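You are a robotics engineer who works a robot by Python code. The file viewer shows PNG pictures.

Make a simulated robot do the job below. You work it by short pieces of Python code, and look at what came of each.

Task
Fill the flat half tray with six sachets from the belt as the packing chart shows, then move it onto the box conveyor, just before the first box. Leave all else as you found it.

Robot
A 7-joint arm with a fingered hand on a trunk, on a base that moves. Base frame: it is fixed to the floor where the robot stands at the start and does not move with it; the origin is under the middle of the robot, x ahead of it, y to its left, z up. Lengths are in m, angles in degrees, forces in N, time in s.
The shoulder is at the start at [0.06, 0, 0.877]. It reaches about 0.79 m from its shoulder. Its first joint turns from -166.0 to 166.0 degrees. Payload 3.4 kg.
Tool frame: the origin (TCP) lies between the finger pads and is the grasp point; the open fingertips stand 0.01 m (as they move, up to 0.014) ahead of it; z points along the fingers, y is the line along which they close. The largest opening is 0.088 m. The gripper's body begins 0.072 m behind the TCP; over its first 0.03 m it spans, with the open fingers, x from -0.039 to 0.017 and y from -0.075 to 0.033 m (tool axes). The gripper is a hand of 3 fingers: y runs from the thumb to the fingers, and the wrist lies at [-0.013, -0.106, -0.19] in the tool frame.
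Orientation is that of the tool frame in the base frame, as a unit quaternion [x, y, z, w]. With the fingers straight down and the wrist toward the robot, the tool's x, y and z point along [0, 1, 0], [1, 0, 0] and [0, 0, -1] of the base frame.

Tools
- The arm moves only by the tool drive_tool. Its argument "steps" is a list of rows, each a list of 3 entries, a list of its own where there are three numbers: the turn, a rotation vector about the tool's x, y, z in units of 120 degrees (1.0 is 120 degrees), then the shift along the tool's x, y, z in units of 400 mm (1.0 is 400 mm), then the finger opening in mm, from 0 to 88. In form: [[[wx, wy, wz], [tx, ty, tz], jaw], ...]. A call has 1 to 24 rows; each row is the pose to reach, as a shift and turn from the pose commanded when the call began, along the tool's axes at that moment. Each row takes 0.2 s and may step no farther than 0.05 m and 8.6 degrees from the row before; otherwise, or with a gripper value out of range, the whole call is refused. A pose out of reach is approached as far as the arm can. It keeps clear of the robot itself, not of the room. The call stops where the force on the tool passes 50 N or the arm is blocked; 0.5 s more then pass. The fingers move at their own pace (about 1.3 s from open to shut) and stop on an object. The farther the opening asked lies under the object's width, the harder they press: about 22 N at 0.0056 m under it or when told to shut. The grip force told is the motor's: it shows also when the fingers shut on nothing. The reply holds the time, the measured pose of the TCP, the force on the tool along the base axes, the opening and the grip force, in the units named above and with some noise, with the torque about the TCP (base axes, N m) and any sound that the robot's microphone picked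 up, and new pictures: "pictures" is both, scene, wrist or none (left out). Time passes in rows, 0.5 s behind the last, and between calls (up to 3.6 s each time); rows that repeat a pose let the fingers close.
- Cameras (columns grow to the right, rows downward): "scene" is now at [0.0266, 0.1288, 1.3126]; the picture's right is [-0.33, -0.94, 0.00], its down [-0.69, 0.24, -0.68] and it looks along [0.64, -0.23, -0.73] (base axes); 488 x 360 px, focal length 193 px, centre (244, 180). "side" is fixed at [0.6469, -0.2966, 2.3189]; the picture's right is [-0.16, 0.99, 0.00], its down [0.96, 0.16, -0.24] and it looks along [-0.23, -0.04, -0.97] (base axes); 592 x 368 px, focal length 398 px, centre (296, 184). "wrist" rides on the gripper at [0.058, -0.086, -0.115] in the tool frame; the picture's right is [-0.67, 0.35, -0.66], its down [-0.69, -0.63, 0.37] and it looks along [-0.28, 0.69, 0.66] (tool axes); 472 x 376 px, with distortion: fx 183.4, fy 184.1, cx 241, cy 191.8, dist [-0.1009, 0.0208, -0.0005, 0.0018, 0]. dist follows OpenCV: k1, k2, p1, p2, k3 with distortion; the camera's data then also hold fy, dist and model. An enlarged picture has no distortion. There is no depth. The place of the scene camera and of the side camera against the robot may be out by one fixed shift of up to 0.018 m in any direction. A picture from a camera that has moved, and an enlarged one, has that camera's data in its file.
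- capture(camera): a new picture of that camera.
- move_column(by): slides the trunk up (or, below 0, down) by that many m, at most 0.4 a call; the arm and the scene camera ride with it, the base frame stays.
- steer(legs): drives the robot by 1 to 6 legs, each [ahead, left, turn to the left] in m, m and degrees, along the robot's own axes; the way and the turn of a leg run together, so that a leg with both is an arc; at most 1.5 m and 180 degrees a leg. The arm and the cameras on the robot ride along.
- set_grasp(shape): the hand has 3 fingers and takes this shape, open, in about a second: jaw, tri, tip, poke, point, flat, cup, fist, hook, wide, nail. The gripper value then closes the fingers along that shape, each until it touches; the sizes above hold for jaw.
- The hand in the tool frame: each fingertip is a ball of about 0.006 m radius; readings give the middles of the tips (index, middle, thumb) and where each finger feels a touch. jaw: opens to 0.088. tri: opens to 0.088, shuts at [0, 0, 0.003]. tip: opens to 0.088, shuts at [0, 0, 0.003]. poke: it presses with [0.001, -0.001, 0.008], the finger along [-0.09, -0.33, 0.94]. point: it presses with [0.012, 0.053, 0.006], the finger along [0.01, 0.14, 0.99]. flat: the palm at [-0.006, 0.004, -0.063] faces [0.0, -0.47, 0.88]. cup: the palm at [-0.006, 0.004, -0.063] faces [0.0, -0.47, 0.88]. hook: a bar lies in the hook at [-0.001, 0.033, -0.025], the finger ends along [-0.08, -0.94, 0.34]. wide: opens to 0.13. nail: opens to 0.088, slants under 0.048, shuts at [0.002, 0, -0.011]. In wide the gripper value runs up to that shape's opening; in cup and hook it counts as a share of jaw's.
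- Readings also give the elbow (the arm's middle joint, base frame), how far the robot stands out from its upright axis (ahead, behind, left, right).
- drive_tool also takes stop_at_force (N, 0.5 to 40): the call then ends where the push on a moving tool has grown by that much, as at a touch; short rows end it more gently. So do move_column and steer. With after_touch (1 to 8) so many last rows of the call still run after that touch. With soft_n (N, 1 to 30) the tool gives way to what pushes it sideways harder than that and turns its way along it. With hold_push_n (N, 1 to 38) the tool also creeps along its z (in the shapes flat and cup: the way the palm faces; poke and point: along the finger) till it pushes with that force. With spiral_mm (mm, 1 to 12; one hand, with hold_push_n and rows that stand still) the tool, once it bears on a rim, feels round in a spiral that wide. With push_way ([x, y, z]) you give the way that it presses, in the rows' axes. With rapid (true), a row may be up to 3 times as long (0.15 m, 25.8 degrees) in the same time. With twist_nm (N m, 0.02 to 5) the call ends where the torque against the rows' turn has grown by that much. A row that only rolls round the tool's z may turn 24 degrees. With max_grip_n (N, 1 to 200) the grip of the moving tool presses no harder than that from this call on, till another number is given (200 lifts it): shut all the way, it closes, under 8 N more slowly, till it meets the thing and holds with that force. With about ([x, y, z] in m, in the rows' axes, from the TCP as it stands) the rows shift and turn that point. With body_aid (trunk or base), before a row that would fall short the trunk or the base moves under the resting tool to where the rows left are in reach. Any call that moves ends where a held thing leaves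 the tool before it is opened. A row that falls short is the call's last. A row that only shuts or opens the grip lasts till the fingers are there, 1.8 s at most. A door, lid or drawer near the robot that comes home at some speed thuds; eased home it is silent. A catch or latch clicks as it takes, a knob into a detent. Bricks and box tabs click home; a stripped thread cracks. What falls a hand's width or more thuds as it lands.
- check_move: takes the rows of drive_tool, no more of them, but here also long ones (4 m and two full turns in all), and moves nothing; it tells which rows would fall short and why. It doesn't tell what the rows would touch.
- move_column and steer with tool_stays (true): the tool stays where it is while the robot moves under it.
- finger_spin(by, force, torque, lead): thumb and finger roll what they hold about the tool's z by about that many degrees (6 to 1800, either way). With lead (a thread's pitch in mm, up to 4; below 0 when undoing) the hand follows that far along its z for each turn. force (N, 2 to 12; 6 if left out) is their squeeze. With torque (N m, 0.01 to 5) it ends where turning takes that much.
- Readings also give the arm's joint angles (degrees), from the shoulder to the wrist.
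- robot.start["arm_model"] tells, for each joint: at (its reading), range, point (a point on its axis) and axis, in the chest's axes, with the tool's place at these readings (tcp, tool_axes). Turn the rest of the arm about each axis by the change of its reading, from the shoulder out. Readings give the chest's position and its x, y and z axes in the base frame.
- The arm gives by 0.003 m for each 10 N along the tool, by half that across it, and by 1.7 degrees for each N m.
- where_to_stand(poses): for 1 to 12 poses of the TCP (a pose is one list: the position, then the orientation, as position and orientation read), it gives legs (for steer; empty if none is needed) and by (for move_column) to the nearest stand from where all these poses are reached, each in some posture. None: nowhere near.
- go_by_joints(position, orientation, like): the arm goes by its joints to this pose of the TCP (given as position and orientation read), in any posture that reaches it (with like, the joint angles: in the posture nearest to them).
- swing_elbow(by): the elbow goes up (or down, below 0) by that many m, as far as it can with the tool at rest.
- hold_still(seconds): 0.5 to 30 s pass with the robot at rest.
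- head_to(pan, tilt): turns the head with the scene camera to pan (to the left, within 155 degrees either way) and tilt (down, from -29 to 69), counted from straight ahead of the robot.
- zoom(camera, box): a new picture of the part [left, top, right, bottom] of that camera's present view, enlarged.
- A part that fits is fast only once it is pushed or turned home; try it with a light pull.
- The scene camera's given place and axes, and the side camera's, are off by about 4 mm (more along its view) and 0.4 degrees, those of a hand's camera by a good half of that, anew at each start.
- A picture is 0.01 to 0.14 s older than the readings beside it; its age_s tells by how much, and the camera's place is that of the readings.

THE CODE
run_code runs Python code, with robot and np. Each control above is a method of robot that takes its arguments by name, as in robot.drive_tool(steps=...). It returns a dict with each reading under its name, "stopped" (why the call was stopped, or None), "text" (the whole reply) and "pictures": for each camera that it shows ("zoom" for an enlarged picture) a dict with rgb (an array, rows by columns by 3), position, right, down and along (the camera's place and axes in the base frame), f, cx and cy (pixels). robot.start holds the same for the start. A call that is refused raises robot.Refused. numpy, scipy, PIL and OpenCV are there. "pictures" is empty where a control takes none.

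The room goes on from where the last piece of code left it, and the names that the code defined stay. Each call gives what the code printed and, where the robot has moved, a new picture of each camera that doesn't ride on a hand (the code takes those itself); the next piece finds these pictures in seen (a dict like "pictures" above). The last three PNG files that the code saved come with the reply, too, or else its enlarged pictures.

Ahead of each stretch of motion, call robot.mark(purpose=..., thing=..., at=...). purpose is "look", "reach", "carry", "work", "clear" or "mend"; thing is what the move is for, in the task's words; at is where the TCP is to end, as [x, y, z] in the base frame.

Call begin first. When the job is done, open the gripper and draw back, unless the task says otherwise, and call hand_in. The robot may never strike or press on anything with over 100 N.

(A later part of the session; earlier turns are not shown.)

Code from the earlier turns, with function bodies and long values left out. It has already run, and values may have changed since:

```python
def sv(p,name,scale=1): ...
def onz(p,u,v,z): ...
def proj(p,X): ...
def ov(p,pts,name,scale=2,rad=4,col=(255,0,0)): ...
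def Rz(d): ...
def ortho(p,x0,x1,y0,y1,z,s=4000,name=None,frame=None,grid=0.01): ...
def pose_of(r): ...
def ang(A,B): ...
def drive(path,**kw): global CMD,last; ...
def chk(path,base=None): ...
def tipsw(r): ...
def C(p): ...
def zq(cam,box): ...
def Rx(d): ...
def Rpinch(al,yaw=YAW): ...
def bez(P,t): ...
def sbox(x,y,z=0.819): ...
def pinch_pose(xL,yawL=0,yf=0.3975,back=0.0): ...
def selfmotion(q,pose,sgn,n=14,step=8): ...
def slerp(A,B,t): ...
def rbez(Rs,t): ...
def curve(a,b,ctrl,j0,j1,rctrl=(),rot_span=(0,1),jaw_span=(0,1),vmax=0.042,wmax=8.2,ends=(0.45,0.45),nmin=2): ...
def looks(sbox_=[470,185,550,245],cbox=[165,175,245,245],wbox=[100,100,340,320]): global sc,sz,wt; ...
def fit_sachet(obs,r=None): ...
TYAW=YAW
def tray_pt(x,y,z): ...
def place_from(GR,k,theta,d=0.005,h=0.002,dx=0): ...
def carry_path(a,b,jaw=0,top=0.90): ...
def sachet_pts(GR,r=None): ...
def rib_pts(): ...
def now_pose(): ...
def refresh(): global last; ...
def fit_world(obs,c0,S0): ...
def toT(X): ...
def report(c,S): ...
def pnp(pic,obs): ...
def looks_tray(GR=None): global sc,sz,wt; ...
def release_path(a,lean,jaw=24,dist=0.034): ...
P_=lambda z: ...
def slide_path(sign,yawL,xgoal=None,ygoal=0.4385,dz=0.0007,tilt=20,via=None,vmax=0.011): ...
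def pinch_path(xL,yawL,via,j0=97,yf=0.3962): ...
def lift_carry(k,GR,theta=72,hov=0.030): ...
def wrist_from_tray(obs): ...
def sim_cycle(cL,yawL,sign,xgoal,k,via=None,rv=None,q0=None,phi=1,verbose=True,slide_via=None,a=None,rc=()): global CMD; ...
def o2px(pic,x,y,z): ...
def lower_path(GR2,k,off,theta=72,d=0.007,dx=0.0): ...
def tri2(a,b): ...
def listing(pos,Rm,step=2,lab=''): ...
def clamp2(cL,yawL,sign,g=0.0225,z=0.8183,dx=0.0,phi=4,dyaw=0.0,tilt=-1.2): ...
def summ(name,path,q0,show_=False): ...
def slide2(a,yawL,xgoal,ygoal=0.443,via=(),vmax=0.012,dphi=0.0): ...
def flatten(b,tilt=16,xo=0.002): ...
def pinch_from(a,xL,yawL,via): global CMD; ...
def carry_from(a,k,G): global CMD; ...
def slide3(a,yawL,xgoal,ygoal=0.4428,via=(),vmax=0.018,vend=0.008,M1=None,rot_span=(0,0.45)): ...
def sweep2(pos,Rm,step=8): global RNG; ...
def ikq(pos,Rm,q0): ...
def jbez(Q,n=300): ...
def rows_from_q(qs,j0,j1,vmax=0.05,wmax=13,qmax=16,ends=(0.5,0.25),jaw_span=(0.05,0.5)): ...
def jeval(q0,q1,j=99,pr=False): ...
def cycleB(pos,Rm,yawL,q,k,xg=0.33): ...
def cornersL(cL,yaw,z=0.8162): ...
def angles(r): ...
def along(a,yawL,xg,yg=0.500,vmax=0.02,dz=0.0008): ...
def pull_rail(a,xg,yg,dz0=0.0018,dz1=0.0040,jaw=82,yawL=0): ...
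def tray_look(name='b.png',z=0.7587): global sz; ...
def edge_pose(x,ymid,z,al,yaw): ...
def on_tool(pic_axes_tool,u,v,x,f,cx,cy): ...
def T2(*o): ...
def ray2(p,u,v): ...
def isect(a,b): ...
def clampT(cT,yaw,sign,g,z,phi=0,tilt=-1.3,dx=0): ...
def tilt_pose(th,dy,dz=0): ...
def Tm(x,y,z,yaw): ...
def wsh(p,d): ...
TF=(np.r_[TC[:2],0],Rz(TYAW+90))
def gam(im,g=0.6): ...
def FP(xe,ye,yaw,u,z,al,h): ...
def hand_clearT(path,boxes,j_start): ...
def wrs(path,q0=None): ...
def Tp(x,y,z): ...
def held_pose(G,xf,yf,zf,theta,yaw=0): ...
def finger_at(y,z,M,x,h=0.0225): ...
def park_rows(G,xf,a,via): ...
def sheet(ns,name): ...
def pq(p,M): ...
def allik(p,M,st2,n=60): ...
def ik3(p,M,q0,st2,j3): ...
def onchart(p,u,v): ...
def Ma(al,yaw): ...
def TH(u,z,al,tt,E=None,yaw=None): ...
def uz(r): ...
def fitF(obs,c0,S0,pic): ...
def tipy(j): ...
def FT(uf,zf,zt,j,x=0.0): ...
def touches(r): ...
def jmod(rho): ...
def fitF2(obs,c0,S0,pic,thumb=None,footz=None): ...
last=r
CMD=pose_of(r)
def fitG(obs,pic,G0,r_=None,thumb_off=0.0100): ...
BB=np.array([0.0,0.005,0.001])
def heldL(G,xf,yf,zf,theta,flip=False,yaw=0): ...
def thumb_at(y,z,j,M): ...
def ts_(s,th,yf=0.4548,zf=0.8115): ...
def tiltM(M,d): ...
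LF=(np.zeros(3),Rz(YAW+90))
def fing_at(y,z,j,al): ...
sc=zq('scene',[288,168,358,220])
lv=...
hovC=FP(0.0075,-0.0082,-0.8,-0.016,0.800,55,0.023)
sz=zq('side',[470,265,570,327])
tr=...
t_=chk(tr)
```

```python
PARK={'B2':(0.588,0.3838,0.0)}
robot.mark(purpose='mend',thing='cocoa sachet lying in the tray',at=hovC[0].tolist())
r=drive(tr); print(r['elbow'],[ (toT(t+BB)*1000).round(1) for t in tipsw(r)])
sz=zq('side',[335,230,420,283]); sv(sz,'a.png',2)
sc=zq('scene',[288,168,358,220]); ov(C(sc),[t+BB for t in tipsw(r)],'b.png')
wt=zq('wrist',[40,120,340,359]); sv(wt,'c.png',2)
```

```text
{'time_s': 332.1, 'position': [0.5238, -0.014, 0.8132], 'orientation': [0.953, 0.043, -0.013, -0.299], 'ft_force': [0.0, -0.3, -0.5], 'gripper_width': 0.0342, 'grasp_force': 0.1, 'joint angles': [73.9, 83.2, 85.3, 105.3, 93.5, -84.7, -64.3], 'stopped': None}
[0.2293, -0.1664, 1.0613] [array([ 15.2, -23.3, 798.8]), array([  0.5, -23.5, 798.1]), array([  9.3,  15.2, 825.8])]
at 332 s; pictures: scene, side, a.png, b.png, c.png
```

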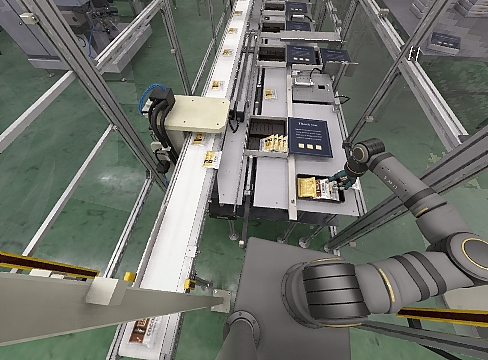

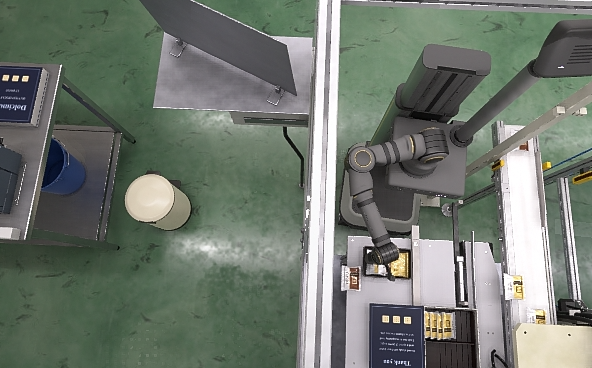

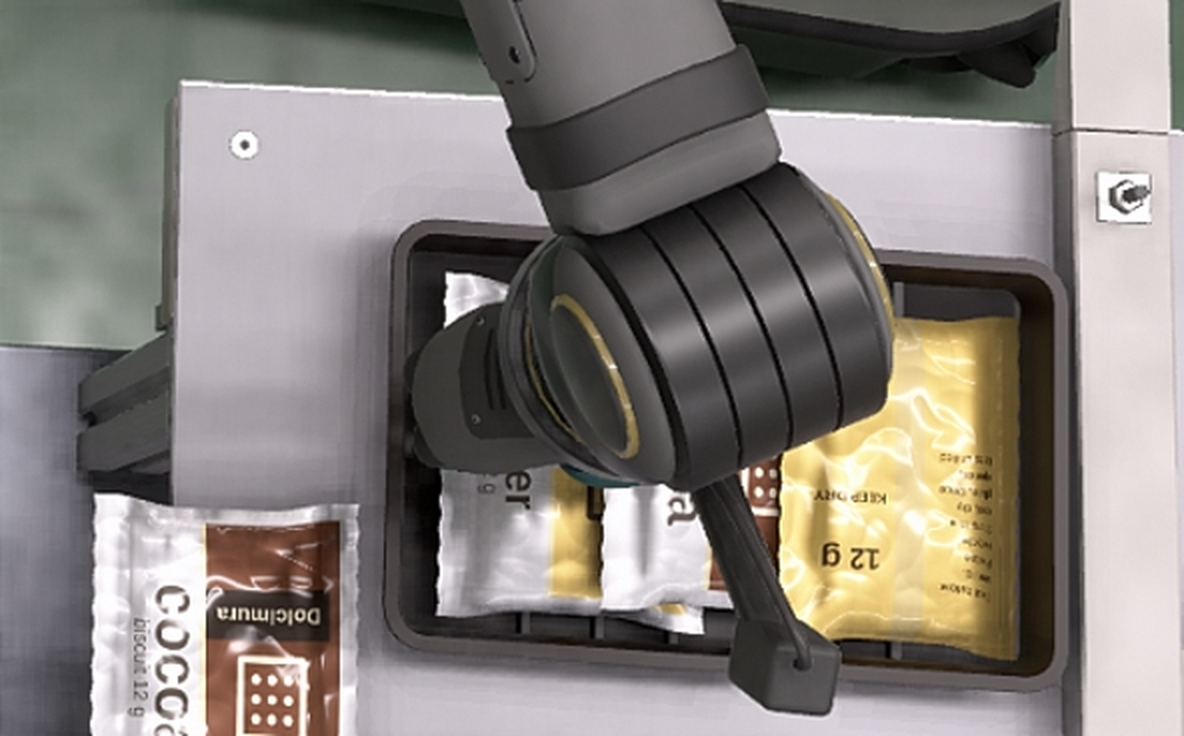

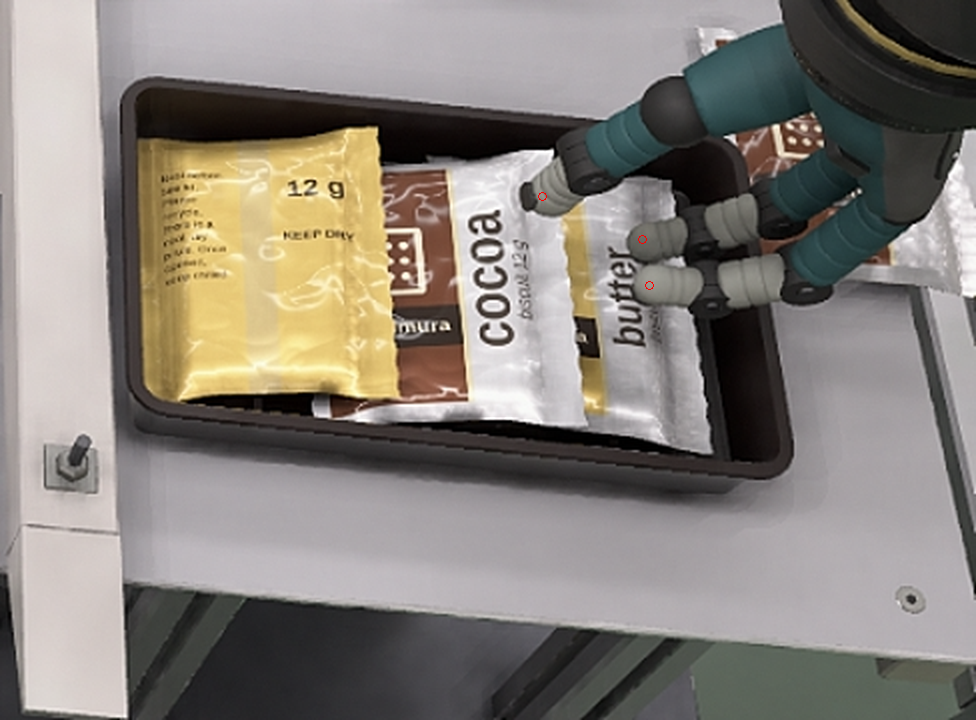

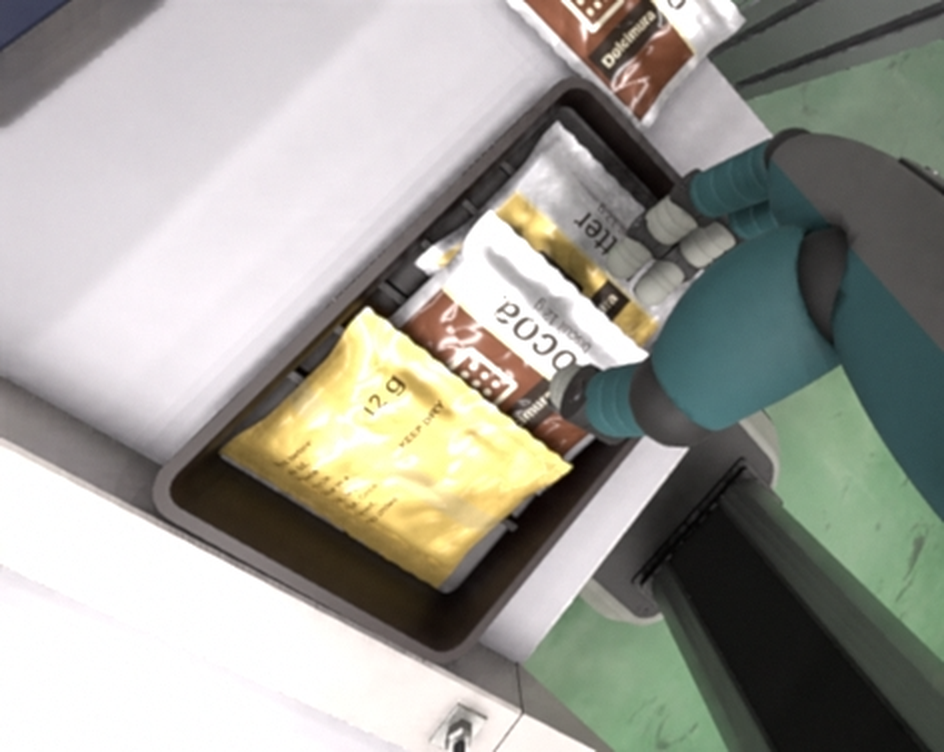

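```python
O={'B3w+':[(sz,437,614),(sc,670,180),(wt,558,121)],'B3w-':[(sz,445,271),(sc,712,453)],'B3c+':[(sz,704,633),(sc,427,156),(wt,414,263)],
'C2w+':[(sz,600,609),(sc,553,150),(wt,491,210)],'C2w-':[(sz,608,262),(sc,585,427),(wt,649,353)],
'B1n+':[(sz,776,642),(sc,377,127),(wt,366,307)],'B1n-':[(sz,784,296),(sc,397,397),(wt,573,466)],'B1f+':[(sz,1016,659),(wt,219,451)],'B1f-':[(sz,1020,318),(wt,436,586)]}
P3=[(T2(*o[:2])[0],o[2][1],o[2][2]) for k,o in O.items() if len(o)==3]
wq=wrist_from_tray(P3)
for k,o in O.items():
    o2=[(wq if p is wt else p,u,v_) for p,u,v_ in o]
    X,e=T2(*o2); print(k,(toT(X)*1000).round(1),(e*1000).round(1))
print('C2c-',(toT(onz(C(sz),843/2,285/2,0.760))*1000).round(1))
# fingertips seen in scene + wrist
for nm,(a,b),t in (('index',((642,240),(629,259)),0),('middle',((651,286),(651,288)),1)):
    X,e=T2((sc,*a),(wq,*b)); print(nm,(toT(X)*1000).round(1),e,(toT(tipsw(r)[t])*1000).round(1))
```

```text
shift mm [-1.3  5.   9.7] rot [-0.12  0.35  0.3 ] [-3.4  1.3  0.1 -0.1 -1.9 -0.9  7.   7.5  1.8 -2.1 -3.4 -5. ]
B3w+ [ 57.5 -50.9 767.3] [0.5 1.4 1.7]
B3w- [-35.  -48.5 766.4] [0.6 0.6]
B3c+ [ 59.4  22.8 766.3] [0.2 0.2 0.1]
C2w+ [ 54.2  -8.9 782.8] [0.6 0.5 0.8]
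C2w- [-36.   -7.3 776. ] [3.6 1.6 3.1]
B1n+ [ 61.2  41.  777.2] [1.2 0.2 1. ]
B1n- [-33.2  43.5 780.4] [1.9 1.4 1.6]
B1f+ [ 62.7 107.8 766.4] [0.6 0.6]
B1f- [-30.1 111.8 763.9] [0.8 0.8]
C2c- [-37.6  63.  760. ]
index [ 11.3 -23.9 803.9] [0.0031 0.0031] [ 14.7 -28.2 797.8]
middle [ -2.9 -23.1 802.8] [0.0015 0.0015] [ -0.  -28.4 797.1]
at 332 s; pictures: none, as the robot has not moved
```

```python
O['C2w-']=O['C2w-'][:2]
P3=[(T2(*o[:2])[0],o[2][1],o[2][2]) for k,o in O.items() if len(o)==3]
wq=wrist_from_tray(P3)
for k,o in O.items():
    o2=[(wq if p is wt else p,u,v_) for p,u,v_ in o]
    X,e=T2(*o2); print(k,(toT(X)*1000).round(1),(e*1000).round(1))
for nm,(a,b),t in (('index',((642,240),(629,259)),0),('middle',((651,286),(651,288)),1)):
    X,e=T2((sc,*a),(wq,*b)); print(nm,(toT(X)*1000).round(1),e,(toT(tipsw(r)[t])*1000).round(1), proj(wt,tipsw(r)[t])*2)
```

```text
shift mm [-1.7  4.8  1.2] rot [-0.06  0.01  0.03] [-0.2 -0.3  0.3  0.9 -0.1 -0.9  0.7 -0.1 -0.7  0.5]
B3w+ [ 58.  -50.2 766.2] [0.3 0.3 0.1]
B3w- [-35.  -48.5 766.4] [0.6 0.6]
B3c+ [ 59.7  22.7 766. ] [0.4 0.2 0.3]
C2w+ [ 54.6  -8.7 782.4] [0.3 0.1 0.3]
C2w- [-38.5  -6.5 782. ] [0.3 0.3]
B1n+ [ 61.5  40.6 776.6] [0.8 0.5 0.3]
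B1n- [-31.9  43.1 777. ] [0.6 0.9 0.4]
B1f+ [ 62.4 111.1 753.7] [0.7 0.7]
B1f- [-31.4 114.4 752.5] [0.3 0.3]
index [ 13.2 -23.9 801.1] [0.0019 0.0019] [ 14.7 -28.2 797.8] [620.3194 261.9125]
middle [ -0.7 -23.5 799.6] [0.0003 0.0003] [ -0.  -28.4 797.1] [650.104  288.9911]
at 332 s; pictures: none, as the robot has not moved
```

```python
BB=np.array([-0.0015,0.0048,0.0020])
EC=(0.0085,-0.0076,-1.3)
UZ=[(-0.0135,0.7945,60),(-0.011,0.787,65),(-0.0095,0.7815,68),(-0.008,0.7793,68),(-0.005,0.7790,67),(-0.002,0.7797,62),(0.0015,0.7812,57),(0.006,0.7828,54),(0.011,0.7838,53),(0.016,0.7845,52),(0.020,0.785,52)]
path=[(*FP(*EC,u,z,al,0.023),34) for u,z,al in UZ]
robot.mark(purpose='mend',thing='cocoa sachet lying in the tray',at=path[-1][0].tolist())
r=drive(path,max_grip_n=3)
print(angles(r),[ (toT(t+BB)*1000).round(1) for t in tipsw(r)])
sz=zq('side',[335,230,420,283]); sv(sz,'a.png',2)
sc=zq('scene',[288,168,358,220]); ov(C(sc),[t+BB for t in tipsw(r)],'b.png')
wt=zq('wrist',[40,120,340,359]); sv(wt,'c.png',2)
```

```text
{'time_s': 334.7, 'position': [0.5243, 0.022, 0.7974], 'orientation': [0.944, 0.043, -0.017, -0.326], 'ft_force': [0.3, -0.5, -1.1], 'gripper_width': 0.0346, 'grasp_force': 0.1, 'joint angles': [71.1, 88.9, 84.0, 106.3, 90.4, -83.6, -60.1], 'stopped': None}
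None [array([ 18.1,  13.3, 783. ]), array([  3.4,  13.2, 782.4]), array([ 12.2,  50.2, 812.2])]
at 335 s; pictures: scene, side, a.png, b.png, c.png
```

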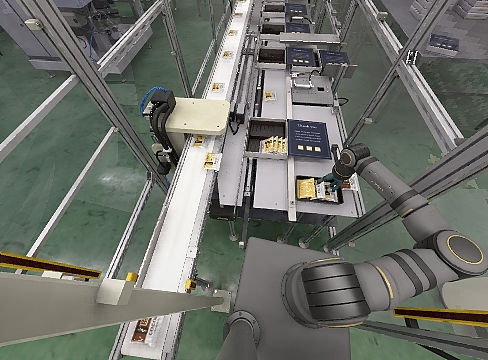

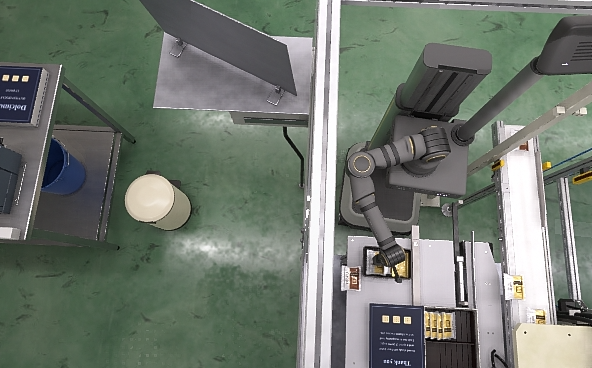

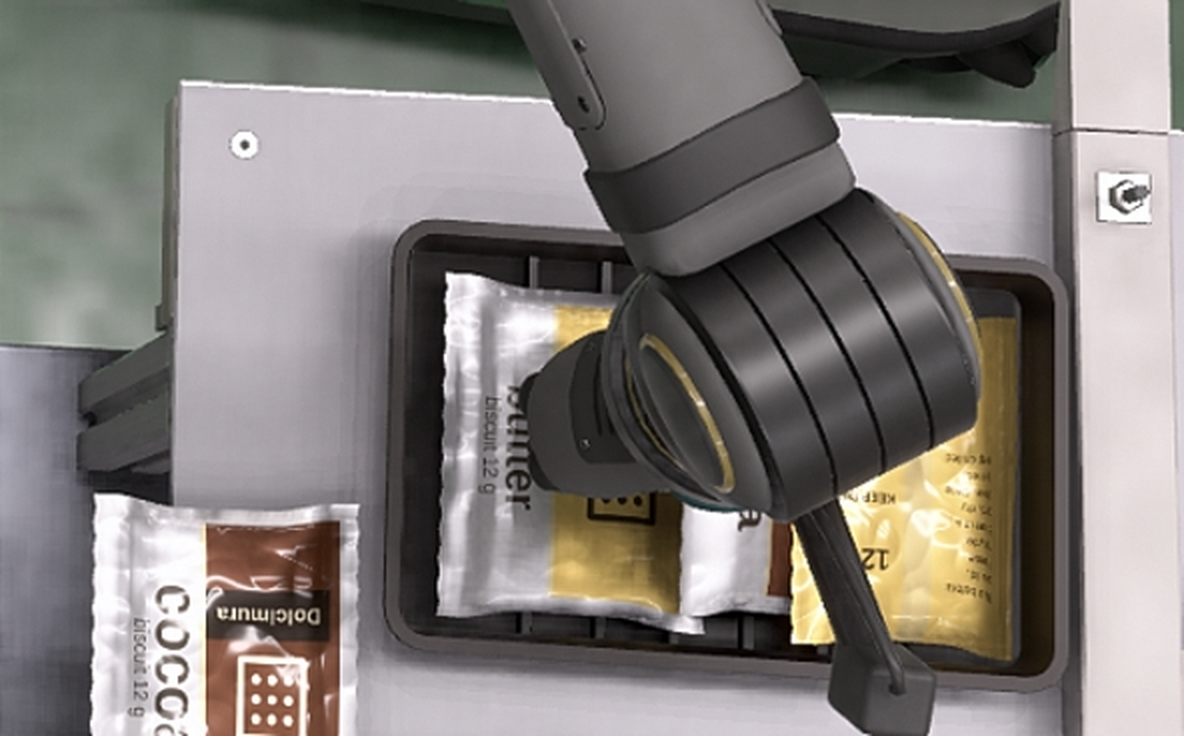

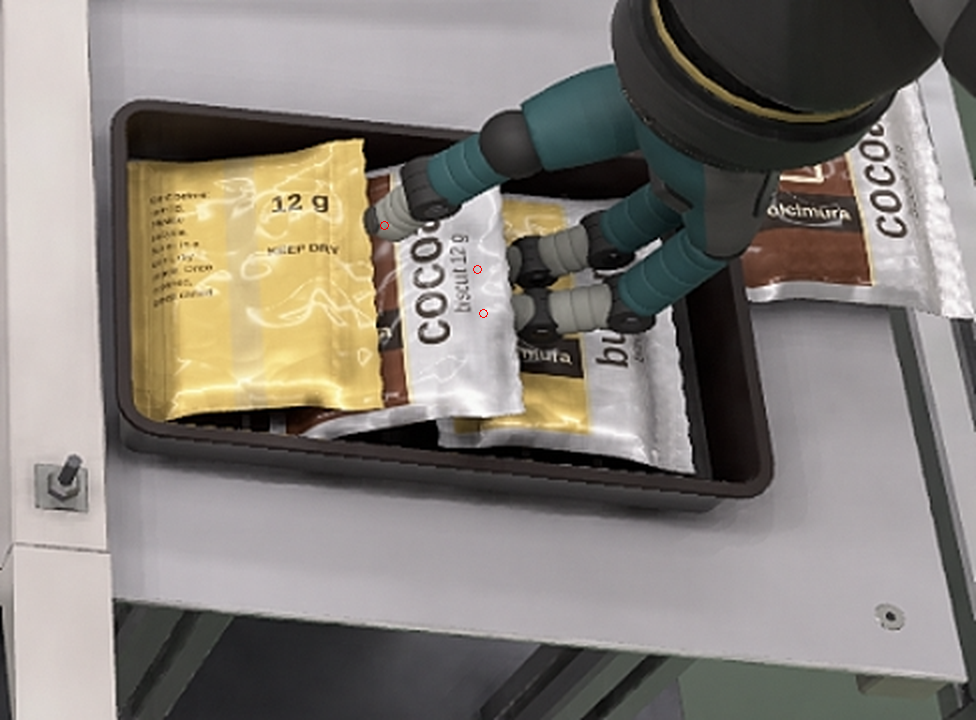

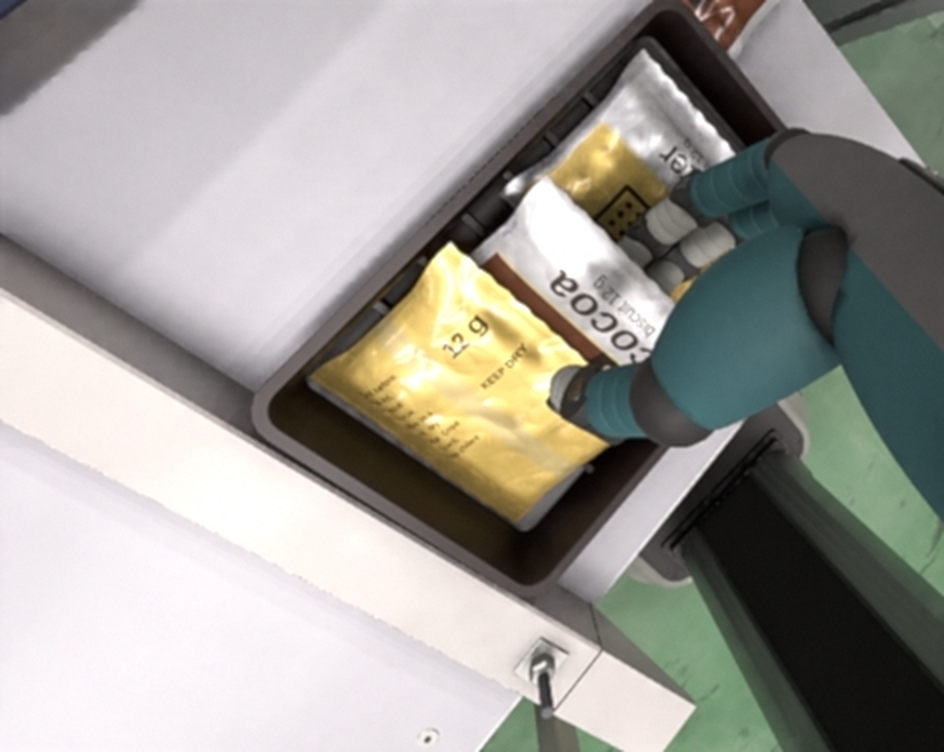

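```python
P3=[(Tp(58,-50.2,766.2),643,49),(Tp(59.7,22.7,766),503,189),(T2((sz,790,643),(sc,363,139))[0],449,241)]
wq=wrist_from_tray(P3)
for k,o in {'C2w+':[(sz,679,617),(wq,546,176)],'B1n+':[(sz,790,643),(sc,363,139),(wq,449,241)],'B1f+':[(sz,1014,659),(wq,307,378)],'B1f-':[(sz,1019,317),(wq,517,524)]}.items():
    X,e=T2(*o); print(k,(toT(X)*1000).round(1),(e*1000).round(1))
for z in (0.788,0.792,0.796): print('C2w- at z',z,(toT(onz(C(sc),524/2,413/2,z))*1000).round(1))
print('B1n-',(toT(onz(C(sc),385/2,409/2,0.784))*1000).round(1))
sc2_=zq('scene',[312,186,342,208]); ov(C(sc2_),[t+BB for t in tipsw(r)],'b.png')
```

```text
shift mm [-2.6  4.3  4.2] rot [-0.03 -0.02  0.02] [ 0.7 -0.3 -1.8  1.6  1.1 -1.2]
C2w+ [ 55.6   9.9 795.2] [0.6 0.6]
B1n+ [ 61.4  43.  782.6] [0.7 0.2 0.6]
B1f+ [ 62.3 108.6 761.4] [0.4 0.4]
B1f- [-31.3 112.3 758.3] [0.1 0.1]
C2w- at z 0.788 [-31.8   7.4 788. ]
C2w- at z 0.792 [-34.    9.1 792. ]
C2w- at z 0.796 [-36.2  10.7 796. ]
B1n- [-32.3  45.4 784. ]
at 335 s; pictures: b.png
```

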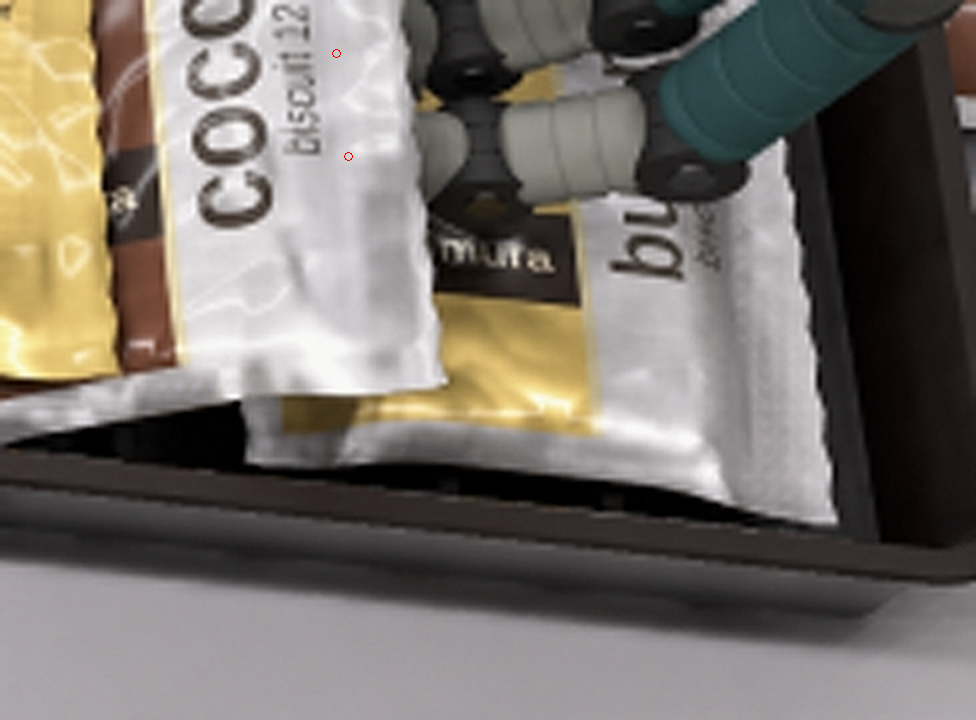

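```python
BB=np.array([-0.002,0.0046,0.0028])
def FY(y,z,al,j,x=0.0095,yaw=-0.8): return (*FP(x,0,yaw,y,z,al,(j+12)/2000),j)
path=[FY(0.016,0.7835,52,31),FY(0.020,0.783,52,27),FY(0.024,0.7825,52,24),FY(0.027,0.782,52,24)]
r=drive(path,max_grip_n=4)
print(angles(r),[ (toT(t+BB)*1000).round(1) for t in tipsw(r)])
sz=zq('side',[335,230,420,283]); sv(sz,'a.png',2)
sc=zq('scene',[288,168,358,220]); ov(C(sc),[t+BB for t in tipsw(r)],'b.png')
wt=zq('wrist',[40,120,340,359]); sv(wt,'c.png',2)
```

```text
{'time_s': 336.1, 'position': [0.5225, 0.0326, 0.792], 'orientation': [0.944, 0.046, -0.017, -0.326], 'ft_force': [0.8, 0.6, -0.1], 'gripper_width': 0.0247, 'grasp_force': 0.1, 'joint angles': [70.0, 89.3, 83.0, 106.8, 89.7, -82.7, -58.8], 'stopped': None}
None [array([ 16.7,  27.8, 781. ]), array([  2.5,  27.4, 780.6]), array([ 11.6,  55.2, 805. ])]
at 336 s; pictures: scene, side, a.png, b.png, c.png
```

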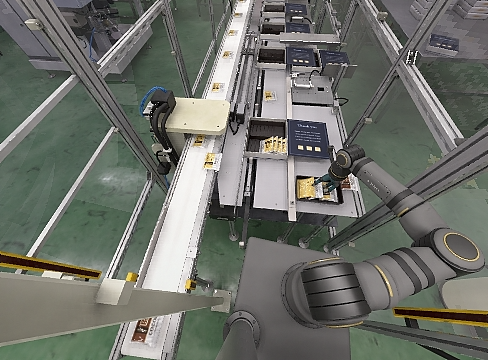

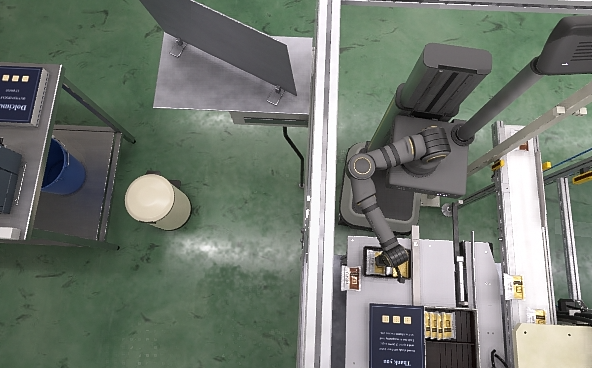

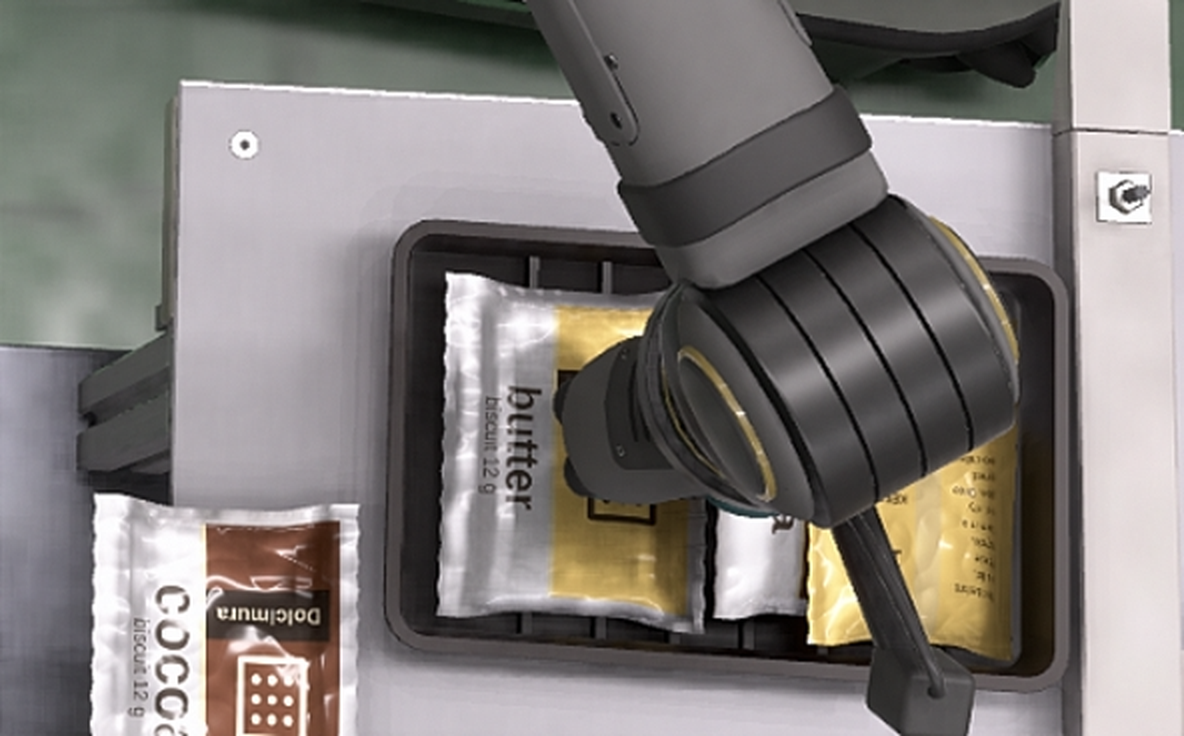

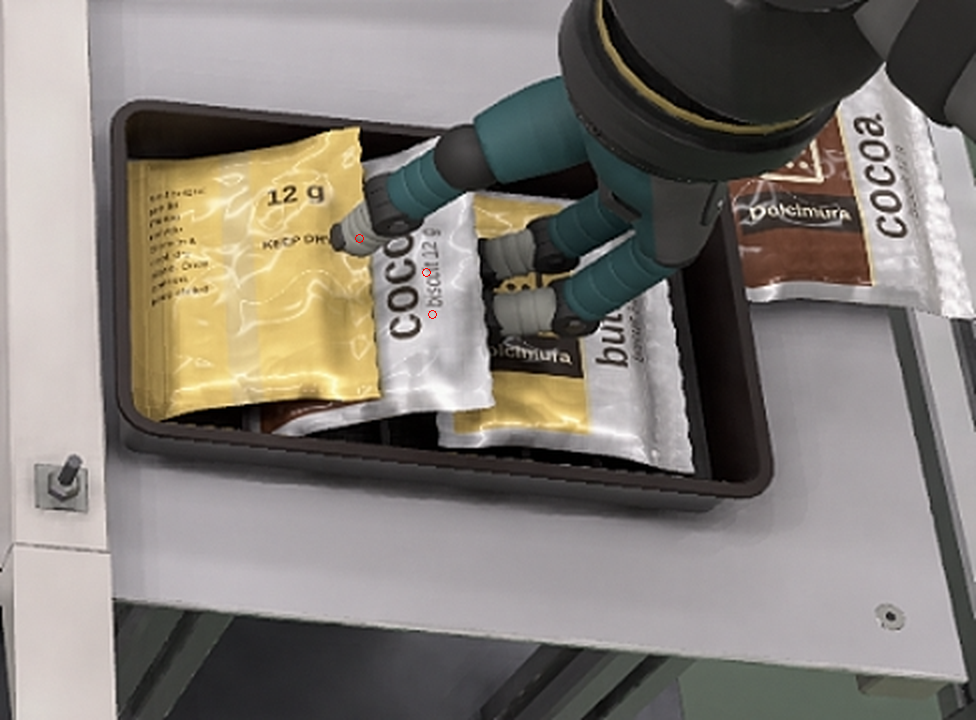

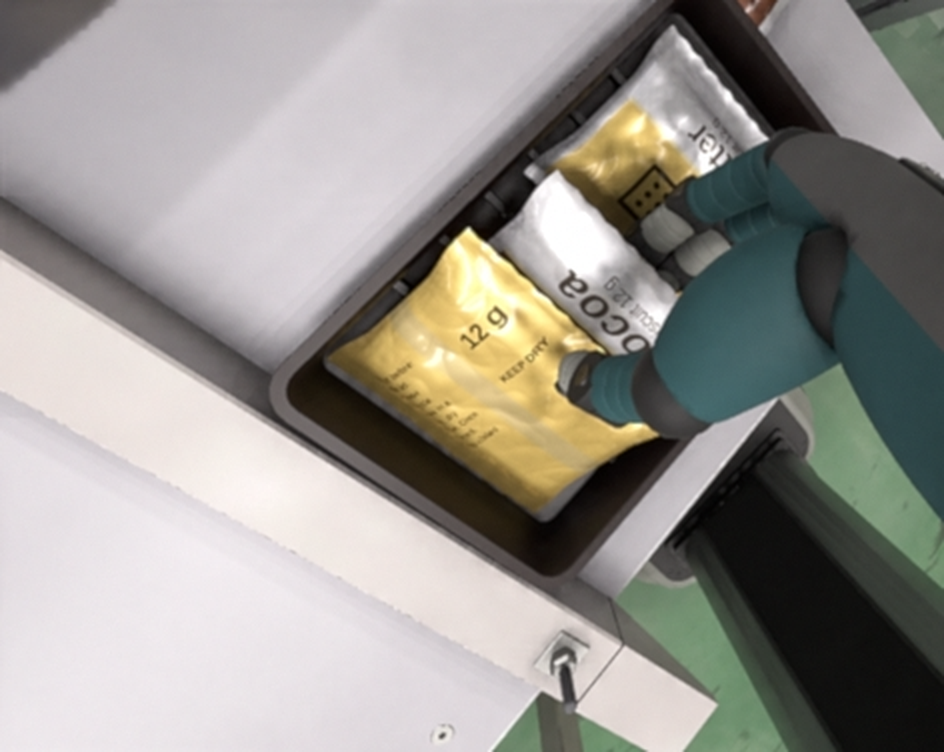

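```python
P3=[(Tp(58,-50.2,766.2),673,25),(Tp(59.7,22.7,766),524,172),(T2((sz,807,642),(sc,359,127))[0],469,227)]
wq=wrist_from_tray(P3)
for k,o in {'C2w+':[(sz,713,617),(wq,557,170)],'B1n+':[(sz,807,642),(sc,359,127),(wq,469,227)]}.items():
    X,e=T2(*o); print(k,(toT(X)*1000).round(1),(e*1000).round(1))
for z in (0.796,0.800,0.804): print('C2w- at z',z,(toT(onz(C(sc),493/2,406/2,z))*1000).round(1))
print('B1n-',(toT(onz(C(sc),381/2,398/2,0.790))*1000).round(1))
```

```text
shift mm [-1.5  4.   1.7] rot [ 0.   -0.01 -0.01] [-0.   0.  -0.1 -0.3  0.1  0.2]
C2w+ [ 55.7  18.1 798.8] [0.1 0.1]
B1n+ [ 61.3  45.9 788.9] [0.5 0.5 0.1]
C2w- at z 0.796 [-34.8  19.3 796. ]
C2w- at z 0.8 [-37.   20.9 800. ]
C2w- at z 0.804 [-39.2  22.5 804. ]
B1n- [-32.1  48.4 790. ]
at 336 s; pictures: none, as the robot has not moved
```

```python
BB=np.array([-0.0016,0.0043,0.0019])
a1=FY(0.0265,0.7815,48,24); a2=FY(0.0265,0.7818,44.5,22); a3=FY(0.027,0.7822,44,16)
path=[a1,a2,a3,(a3[0],a3[1],0),(a3[0],a3[1],0)]
r=drive(path,max_grip_n=4)
print(angles(r),[ (toT(t+BB)*1000).round(1) for t in tipsw(r)],touches(r))
sz=zq('side',[335,230,420,283]); sv(sz,'a.png',2)
sc=zq('scene',[288,168,358,220]); ov(C(sc),[t+BB for t in tipsw(r)],'b.png')
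wt=zq('wrist',[40,120,340,359]); sv(wt,'c.png',2)
```

```text
{'time_s': 338.7, 'position': [0.5223, 0.0276, 0.791], 'orientation': [0.92, 0.045, -0.02, -0.39], 'ft_force': [-0.5, -0.3, -1.0], 'gripper_width': 0.0067, 'grasp_force': 4.0, 'joint angles': [73.2, 92.5, 84.0, 103.9, 94.3, -81.1, -65.6], 'stopped': None}
[(-64, 0.7862), (-40, 0.7854), (60, 0.7939)] [array([ 16.9,  31.6, 783.9]), array([  2.7,  30.5, 784.4]), array([ 11.4,  43.7, 800. ])] [[0.0062, 0.0043, 0.0025], [-0.0094, 0.0048, 0.0031], [0.0001, -0.0065, 0.0026]]
at 339 s; pictures: scene, side, a.png, b.png, c.png
```

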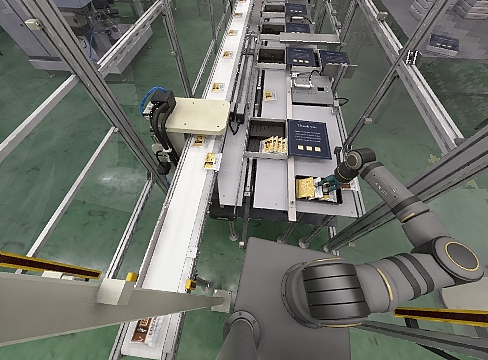

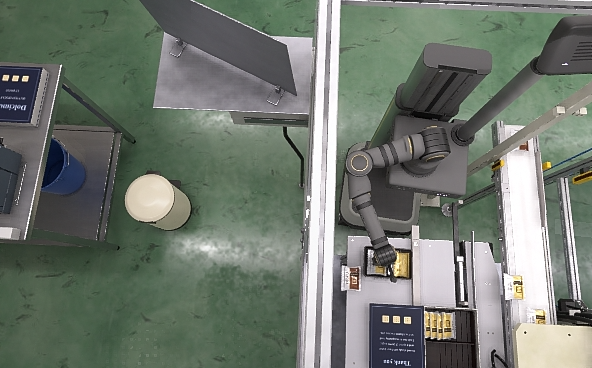

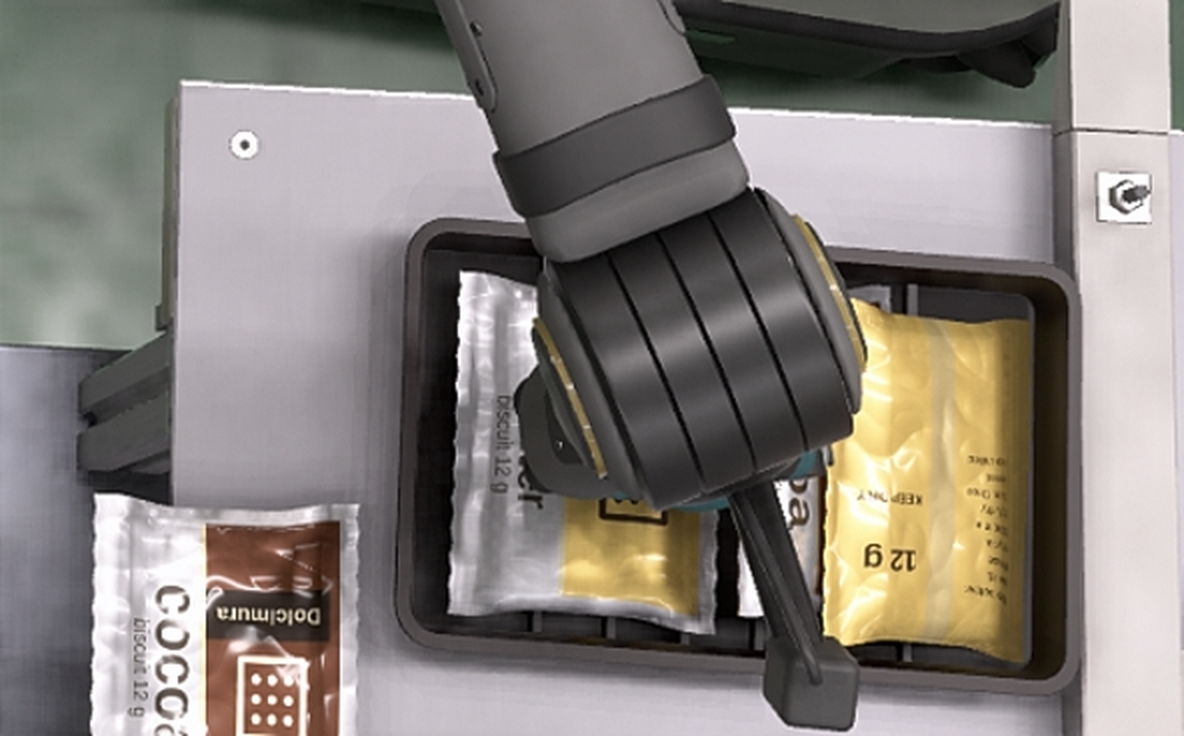

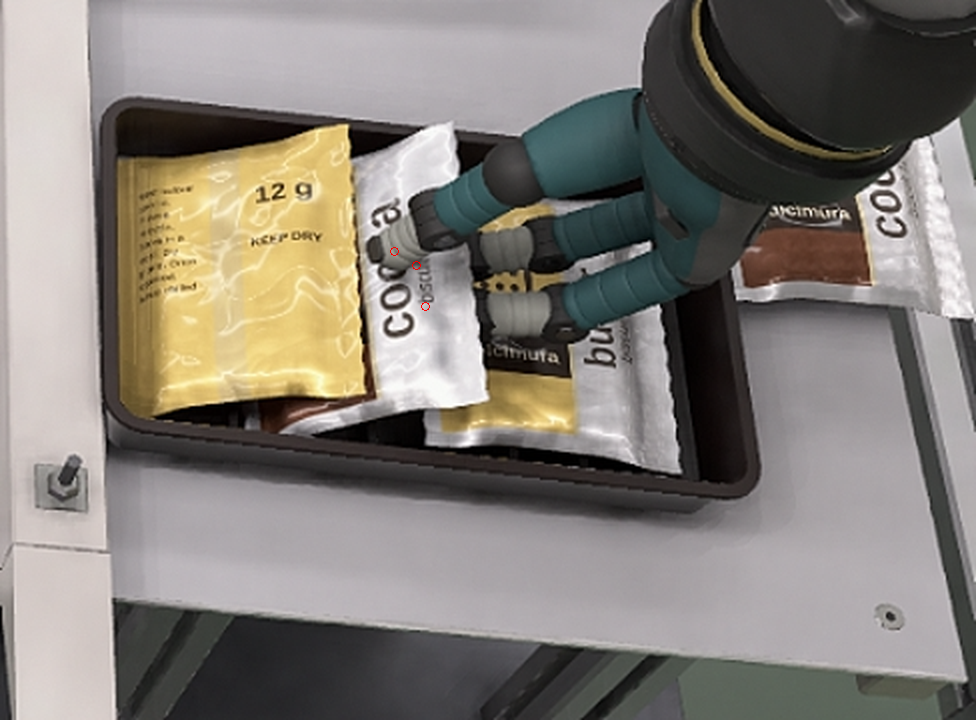

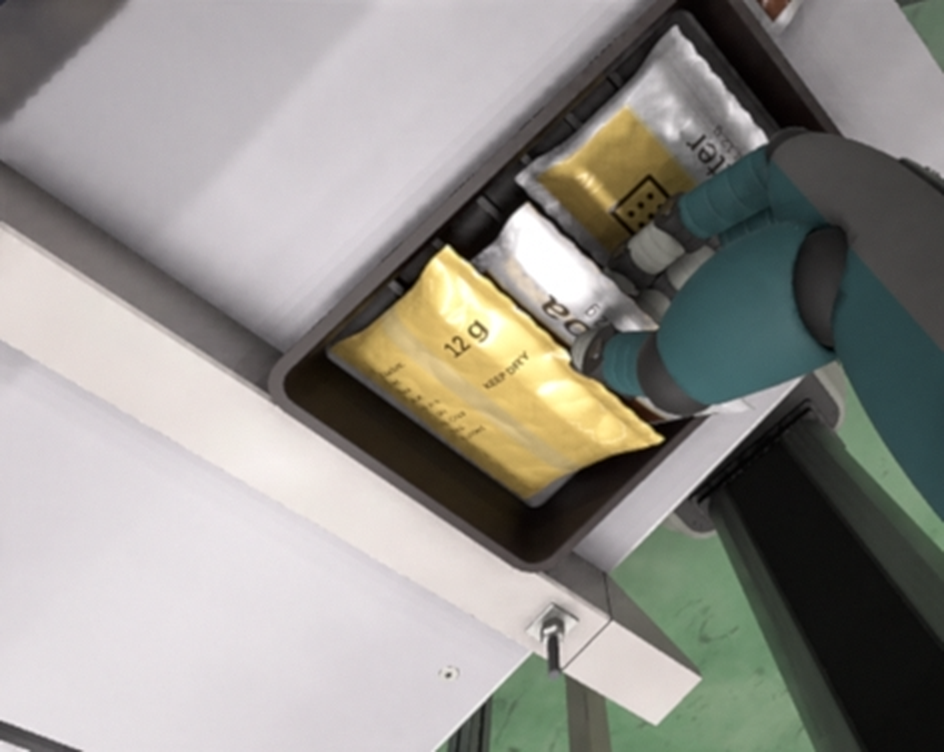

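```python
P3=[(T2((sz,738,617),(sc,453,122))[0],528,201),(T2((sz,823,646),(sc,349,125))[0],445,245),(T2((sz,446,614),(sc,660,203))[0]*0+Tp(58,-47.6,766.2),675,25)]
wq=wrist_from_tray(P3[:2])
obs=[('w+',sz,738,617),('w+',sc,453,122),('w-',sc,487,402),('c-',sz,890,287),('w+',wq,528,201),('w-',wq,752,405)]
c,S=fit_world(obs,Tp(8,50,780),Rz(TYAW-1)@Rx(-42)); report(c,S)
p,M=pose_of(last); GC=(M.T@(c-p-BB),M.T@S); print(GC); print([(S.T@(t+BB-c)*1000).round(1) for t in tipsw(last)])
obs=[('w+',sz,823,646),('w+',sc,349,125),('w-',sc,366,397),('c+',sz,1028,663),('c-',sz,1033,321),('w+',wq,445,245),('w-',wq,664,440),('c+',wq,327,352),('c-',wq,527,501)]
c1,S1_=fit_world(obs,Tp(15,85,772),Rz(TYAW-1)@Rx(-30)); report(c1,S1_)
gam(ortho(sz,-0.09,0.14,-0.085,0.065,0.780,s=5000,frame=TF,grid=0.01)).save('c.png')
```

```text
shift mm [-1.7  4.7 -0.6] rot [-0.01 -0.   -0.01] [-0.1 -0.   0.1  0.1]
res [-0.   0.2 -0.6  0.6  0.2  0.2  0.   1.1 -0.3 -0.2  1.1  0.4]
c+ [ 55.9  78.5 754.7]
c- [-37.1  77.7 753.6]
w+ [ 55.9  23.8 803. ]
w- [-37.1  22.9 801.9]
tilt 41.4
(array([-0.002 , -0.0005,  0.0215]), array([[ 0.9997, -0.0064, -0.024 ],
       [-0.0242, -0.0458, -0.9987],
       [ 0.0053,  0.9989, -0.0459]]))
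[array([  7.4, -18. ,  -8.6]), array([ -6.8, -19.2,  -8.7]), array([  2.2, -19.6,  11.7])]
res [ 0.  -0.3 -0.8  0.6  0.2 -0.5 -0.5  0.  -0.9  0.4  0.1  0.1  0.6  0.  -0.3  0.3 -0.7  0.2]
c+ [ 62.8 113.9 753.7]
c- [-30.1 116.3 754.7]
w+ [ 61.5  49.8 788.6]
w- [-31.5  52.2 789.6]
tilt 28.6
at 339 s; pictures: c.png
```

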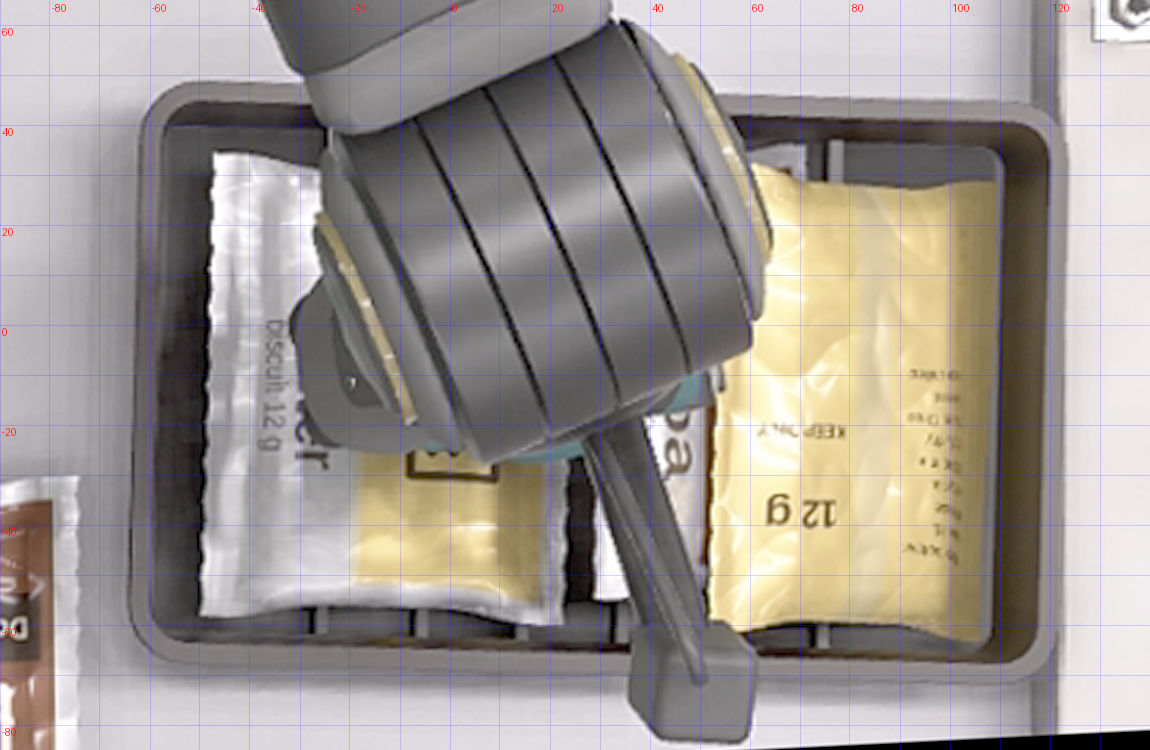

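```python
M0=CMD[1]; F0=(c+S@np.array([0,0.0365,0])); off=CMD[0]-F0; print(toT(F0))
Mr=Rz(-1.6)@M0; offr=Rz(-1.6)@off
FZ=[(0.0775,0.7565),(0.0775,0.7615),(0.080,0.768),(0.0835,0.776),(0.088,0.784),(0.094,0.791),(0.100,0.796),(0.1055,0.799),(0.109,0.800),(0.1118,0.8003),(0.1138,0.8003),(0.115,0.8003)]
path=[]
for i,(y,z) in enumerate(FZ):
    f=min(1,i/4); path.append((tray_pt(0.0094+0.005*f,y,z)+off*(1-f)+offr*f,slerp(M0,Mr,f),0))
qs=summ('sp',path,last['joint angles'])
robot.mark(purpose='mend',thing='butter sachet lying face down in the tray',at=path[-1][0].tolist())
r=drive(path,max_grip_n=4)
sz=zq('side',[340,230,430,286]); sv(sz,'a.png',2)
sc=zq('scene',[280,163,350,215]); ov(C(sc),[x+BB for x in sachet_pts(GC)],'b.png')
wt=zq('wrist',[40,120,340,359]); sv(wt,'c.png',2)
```

```text
[0.0094 0.0781 0.7541]
sp 12 end [ 70.  89.  90. 107.  99. -84. -57.] lim 26 err 0.0000 pole 0.249 self 0.084 dq 1
{'time_s': 341.7, 'position': [0.5224, 0.0654, 0.8386], 'orientation': [0.92, 0.032, -0.013, -0.389], 'ft_force': [0.3, 0.3, 0.6], 'gripper_width': 0.0064, 'grasp_force': 3.5, 'joint angles': [70.1, 88.3, 89.9, 107.6, 99.0, -84.5, -57.0], 'stopped': None}
at 342 s; pictures: scene, side, a.png, b.png, c.png
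```

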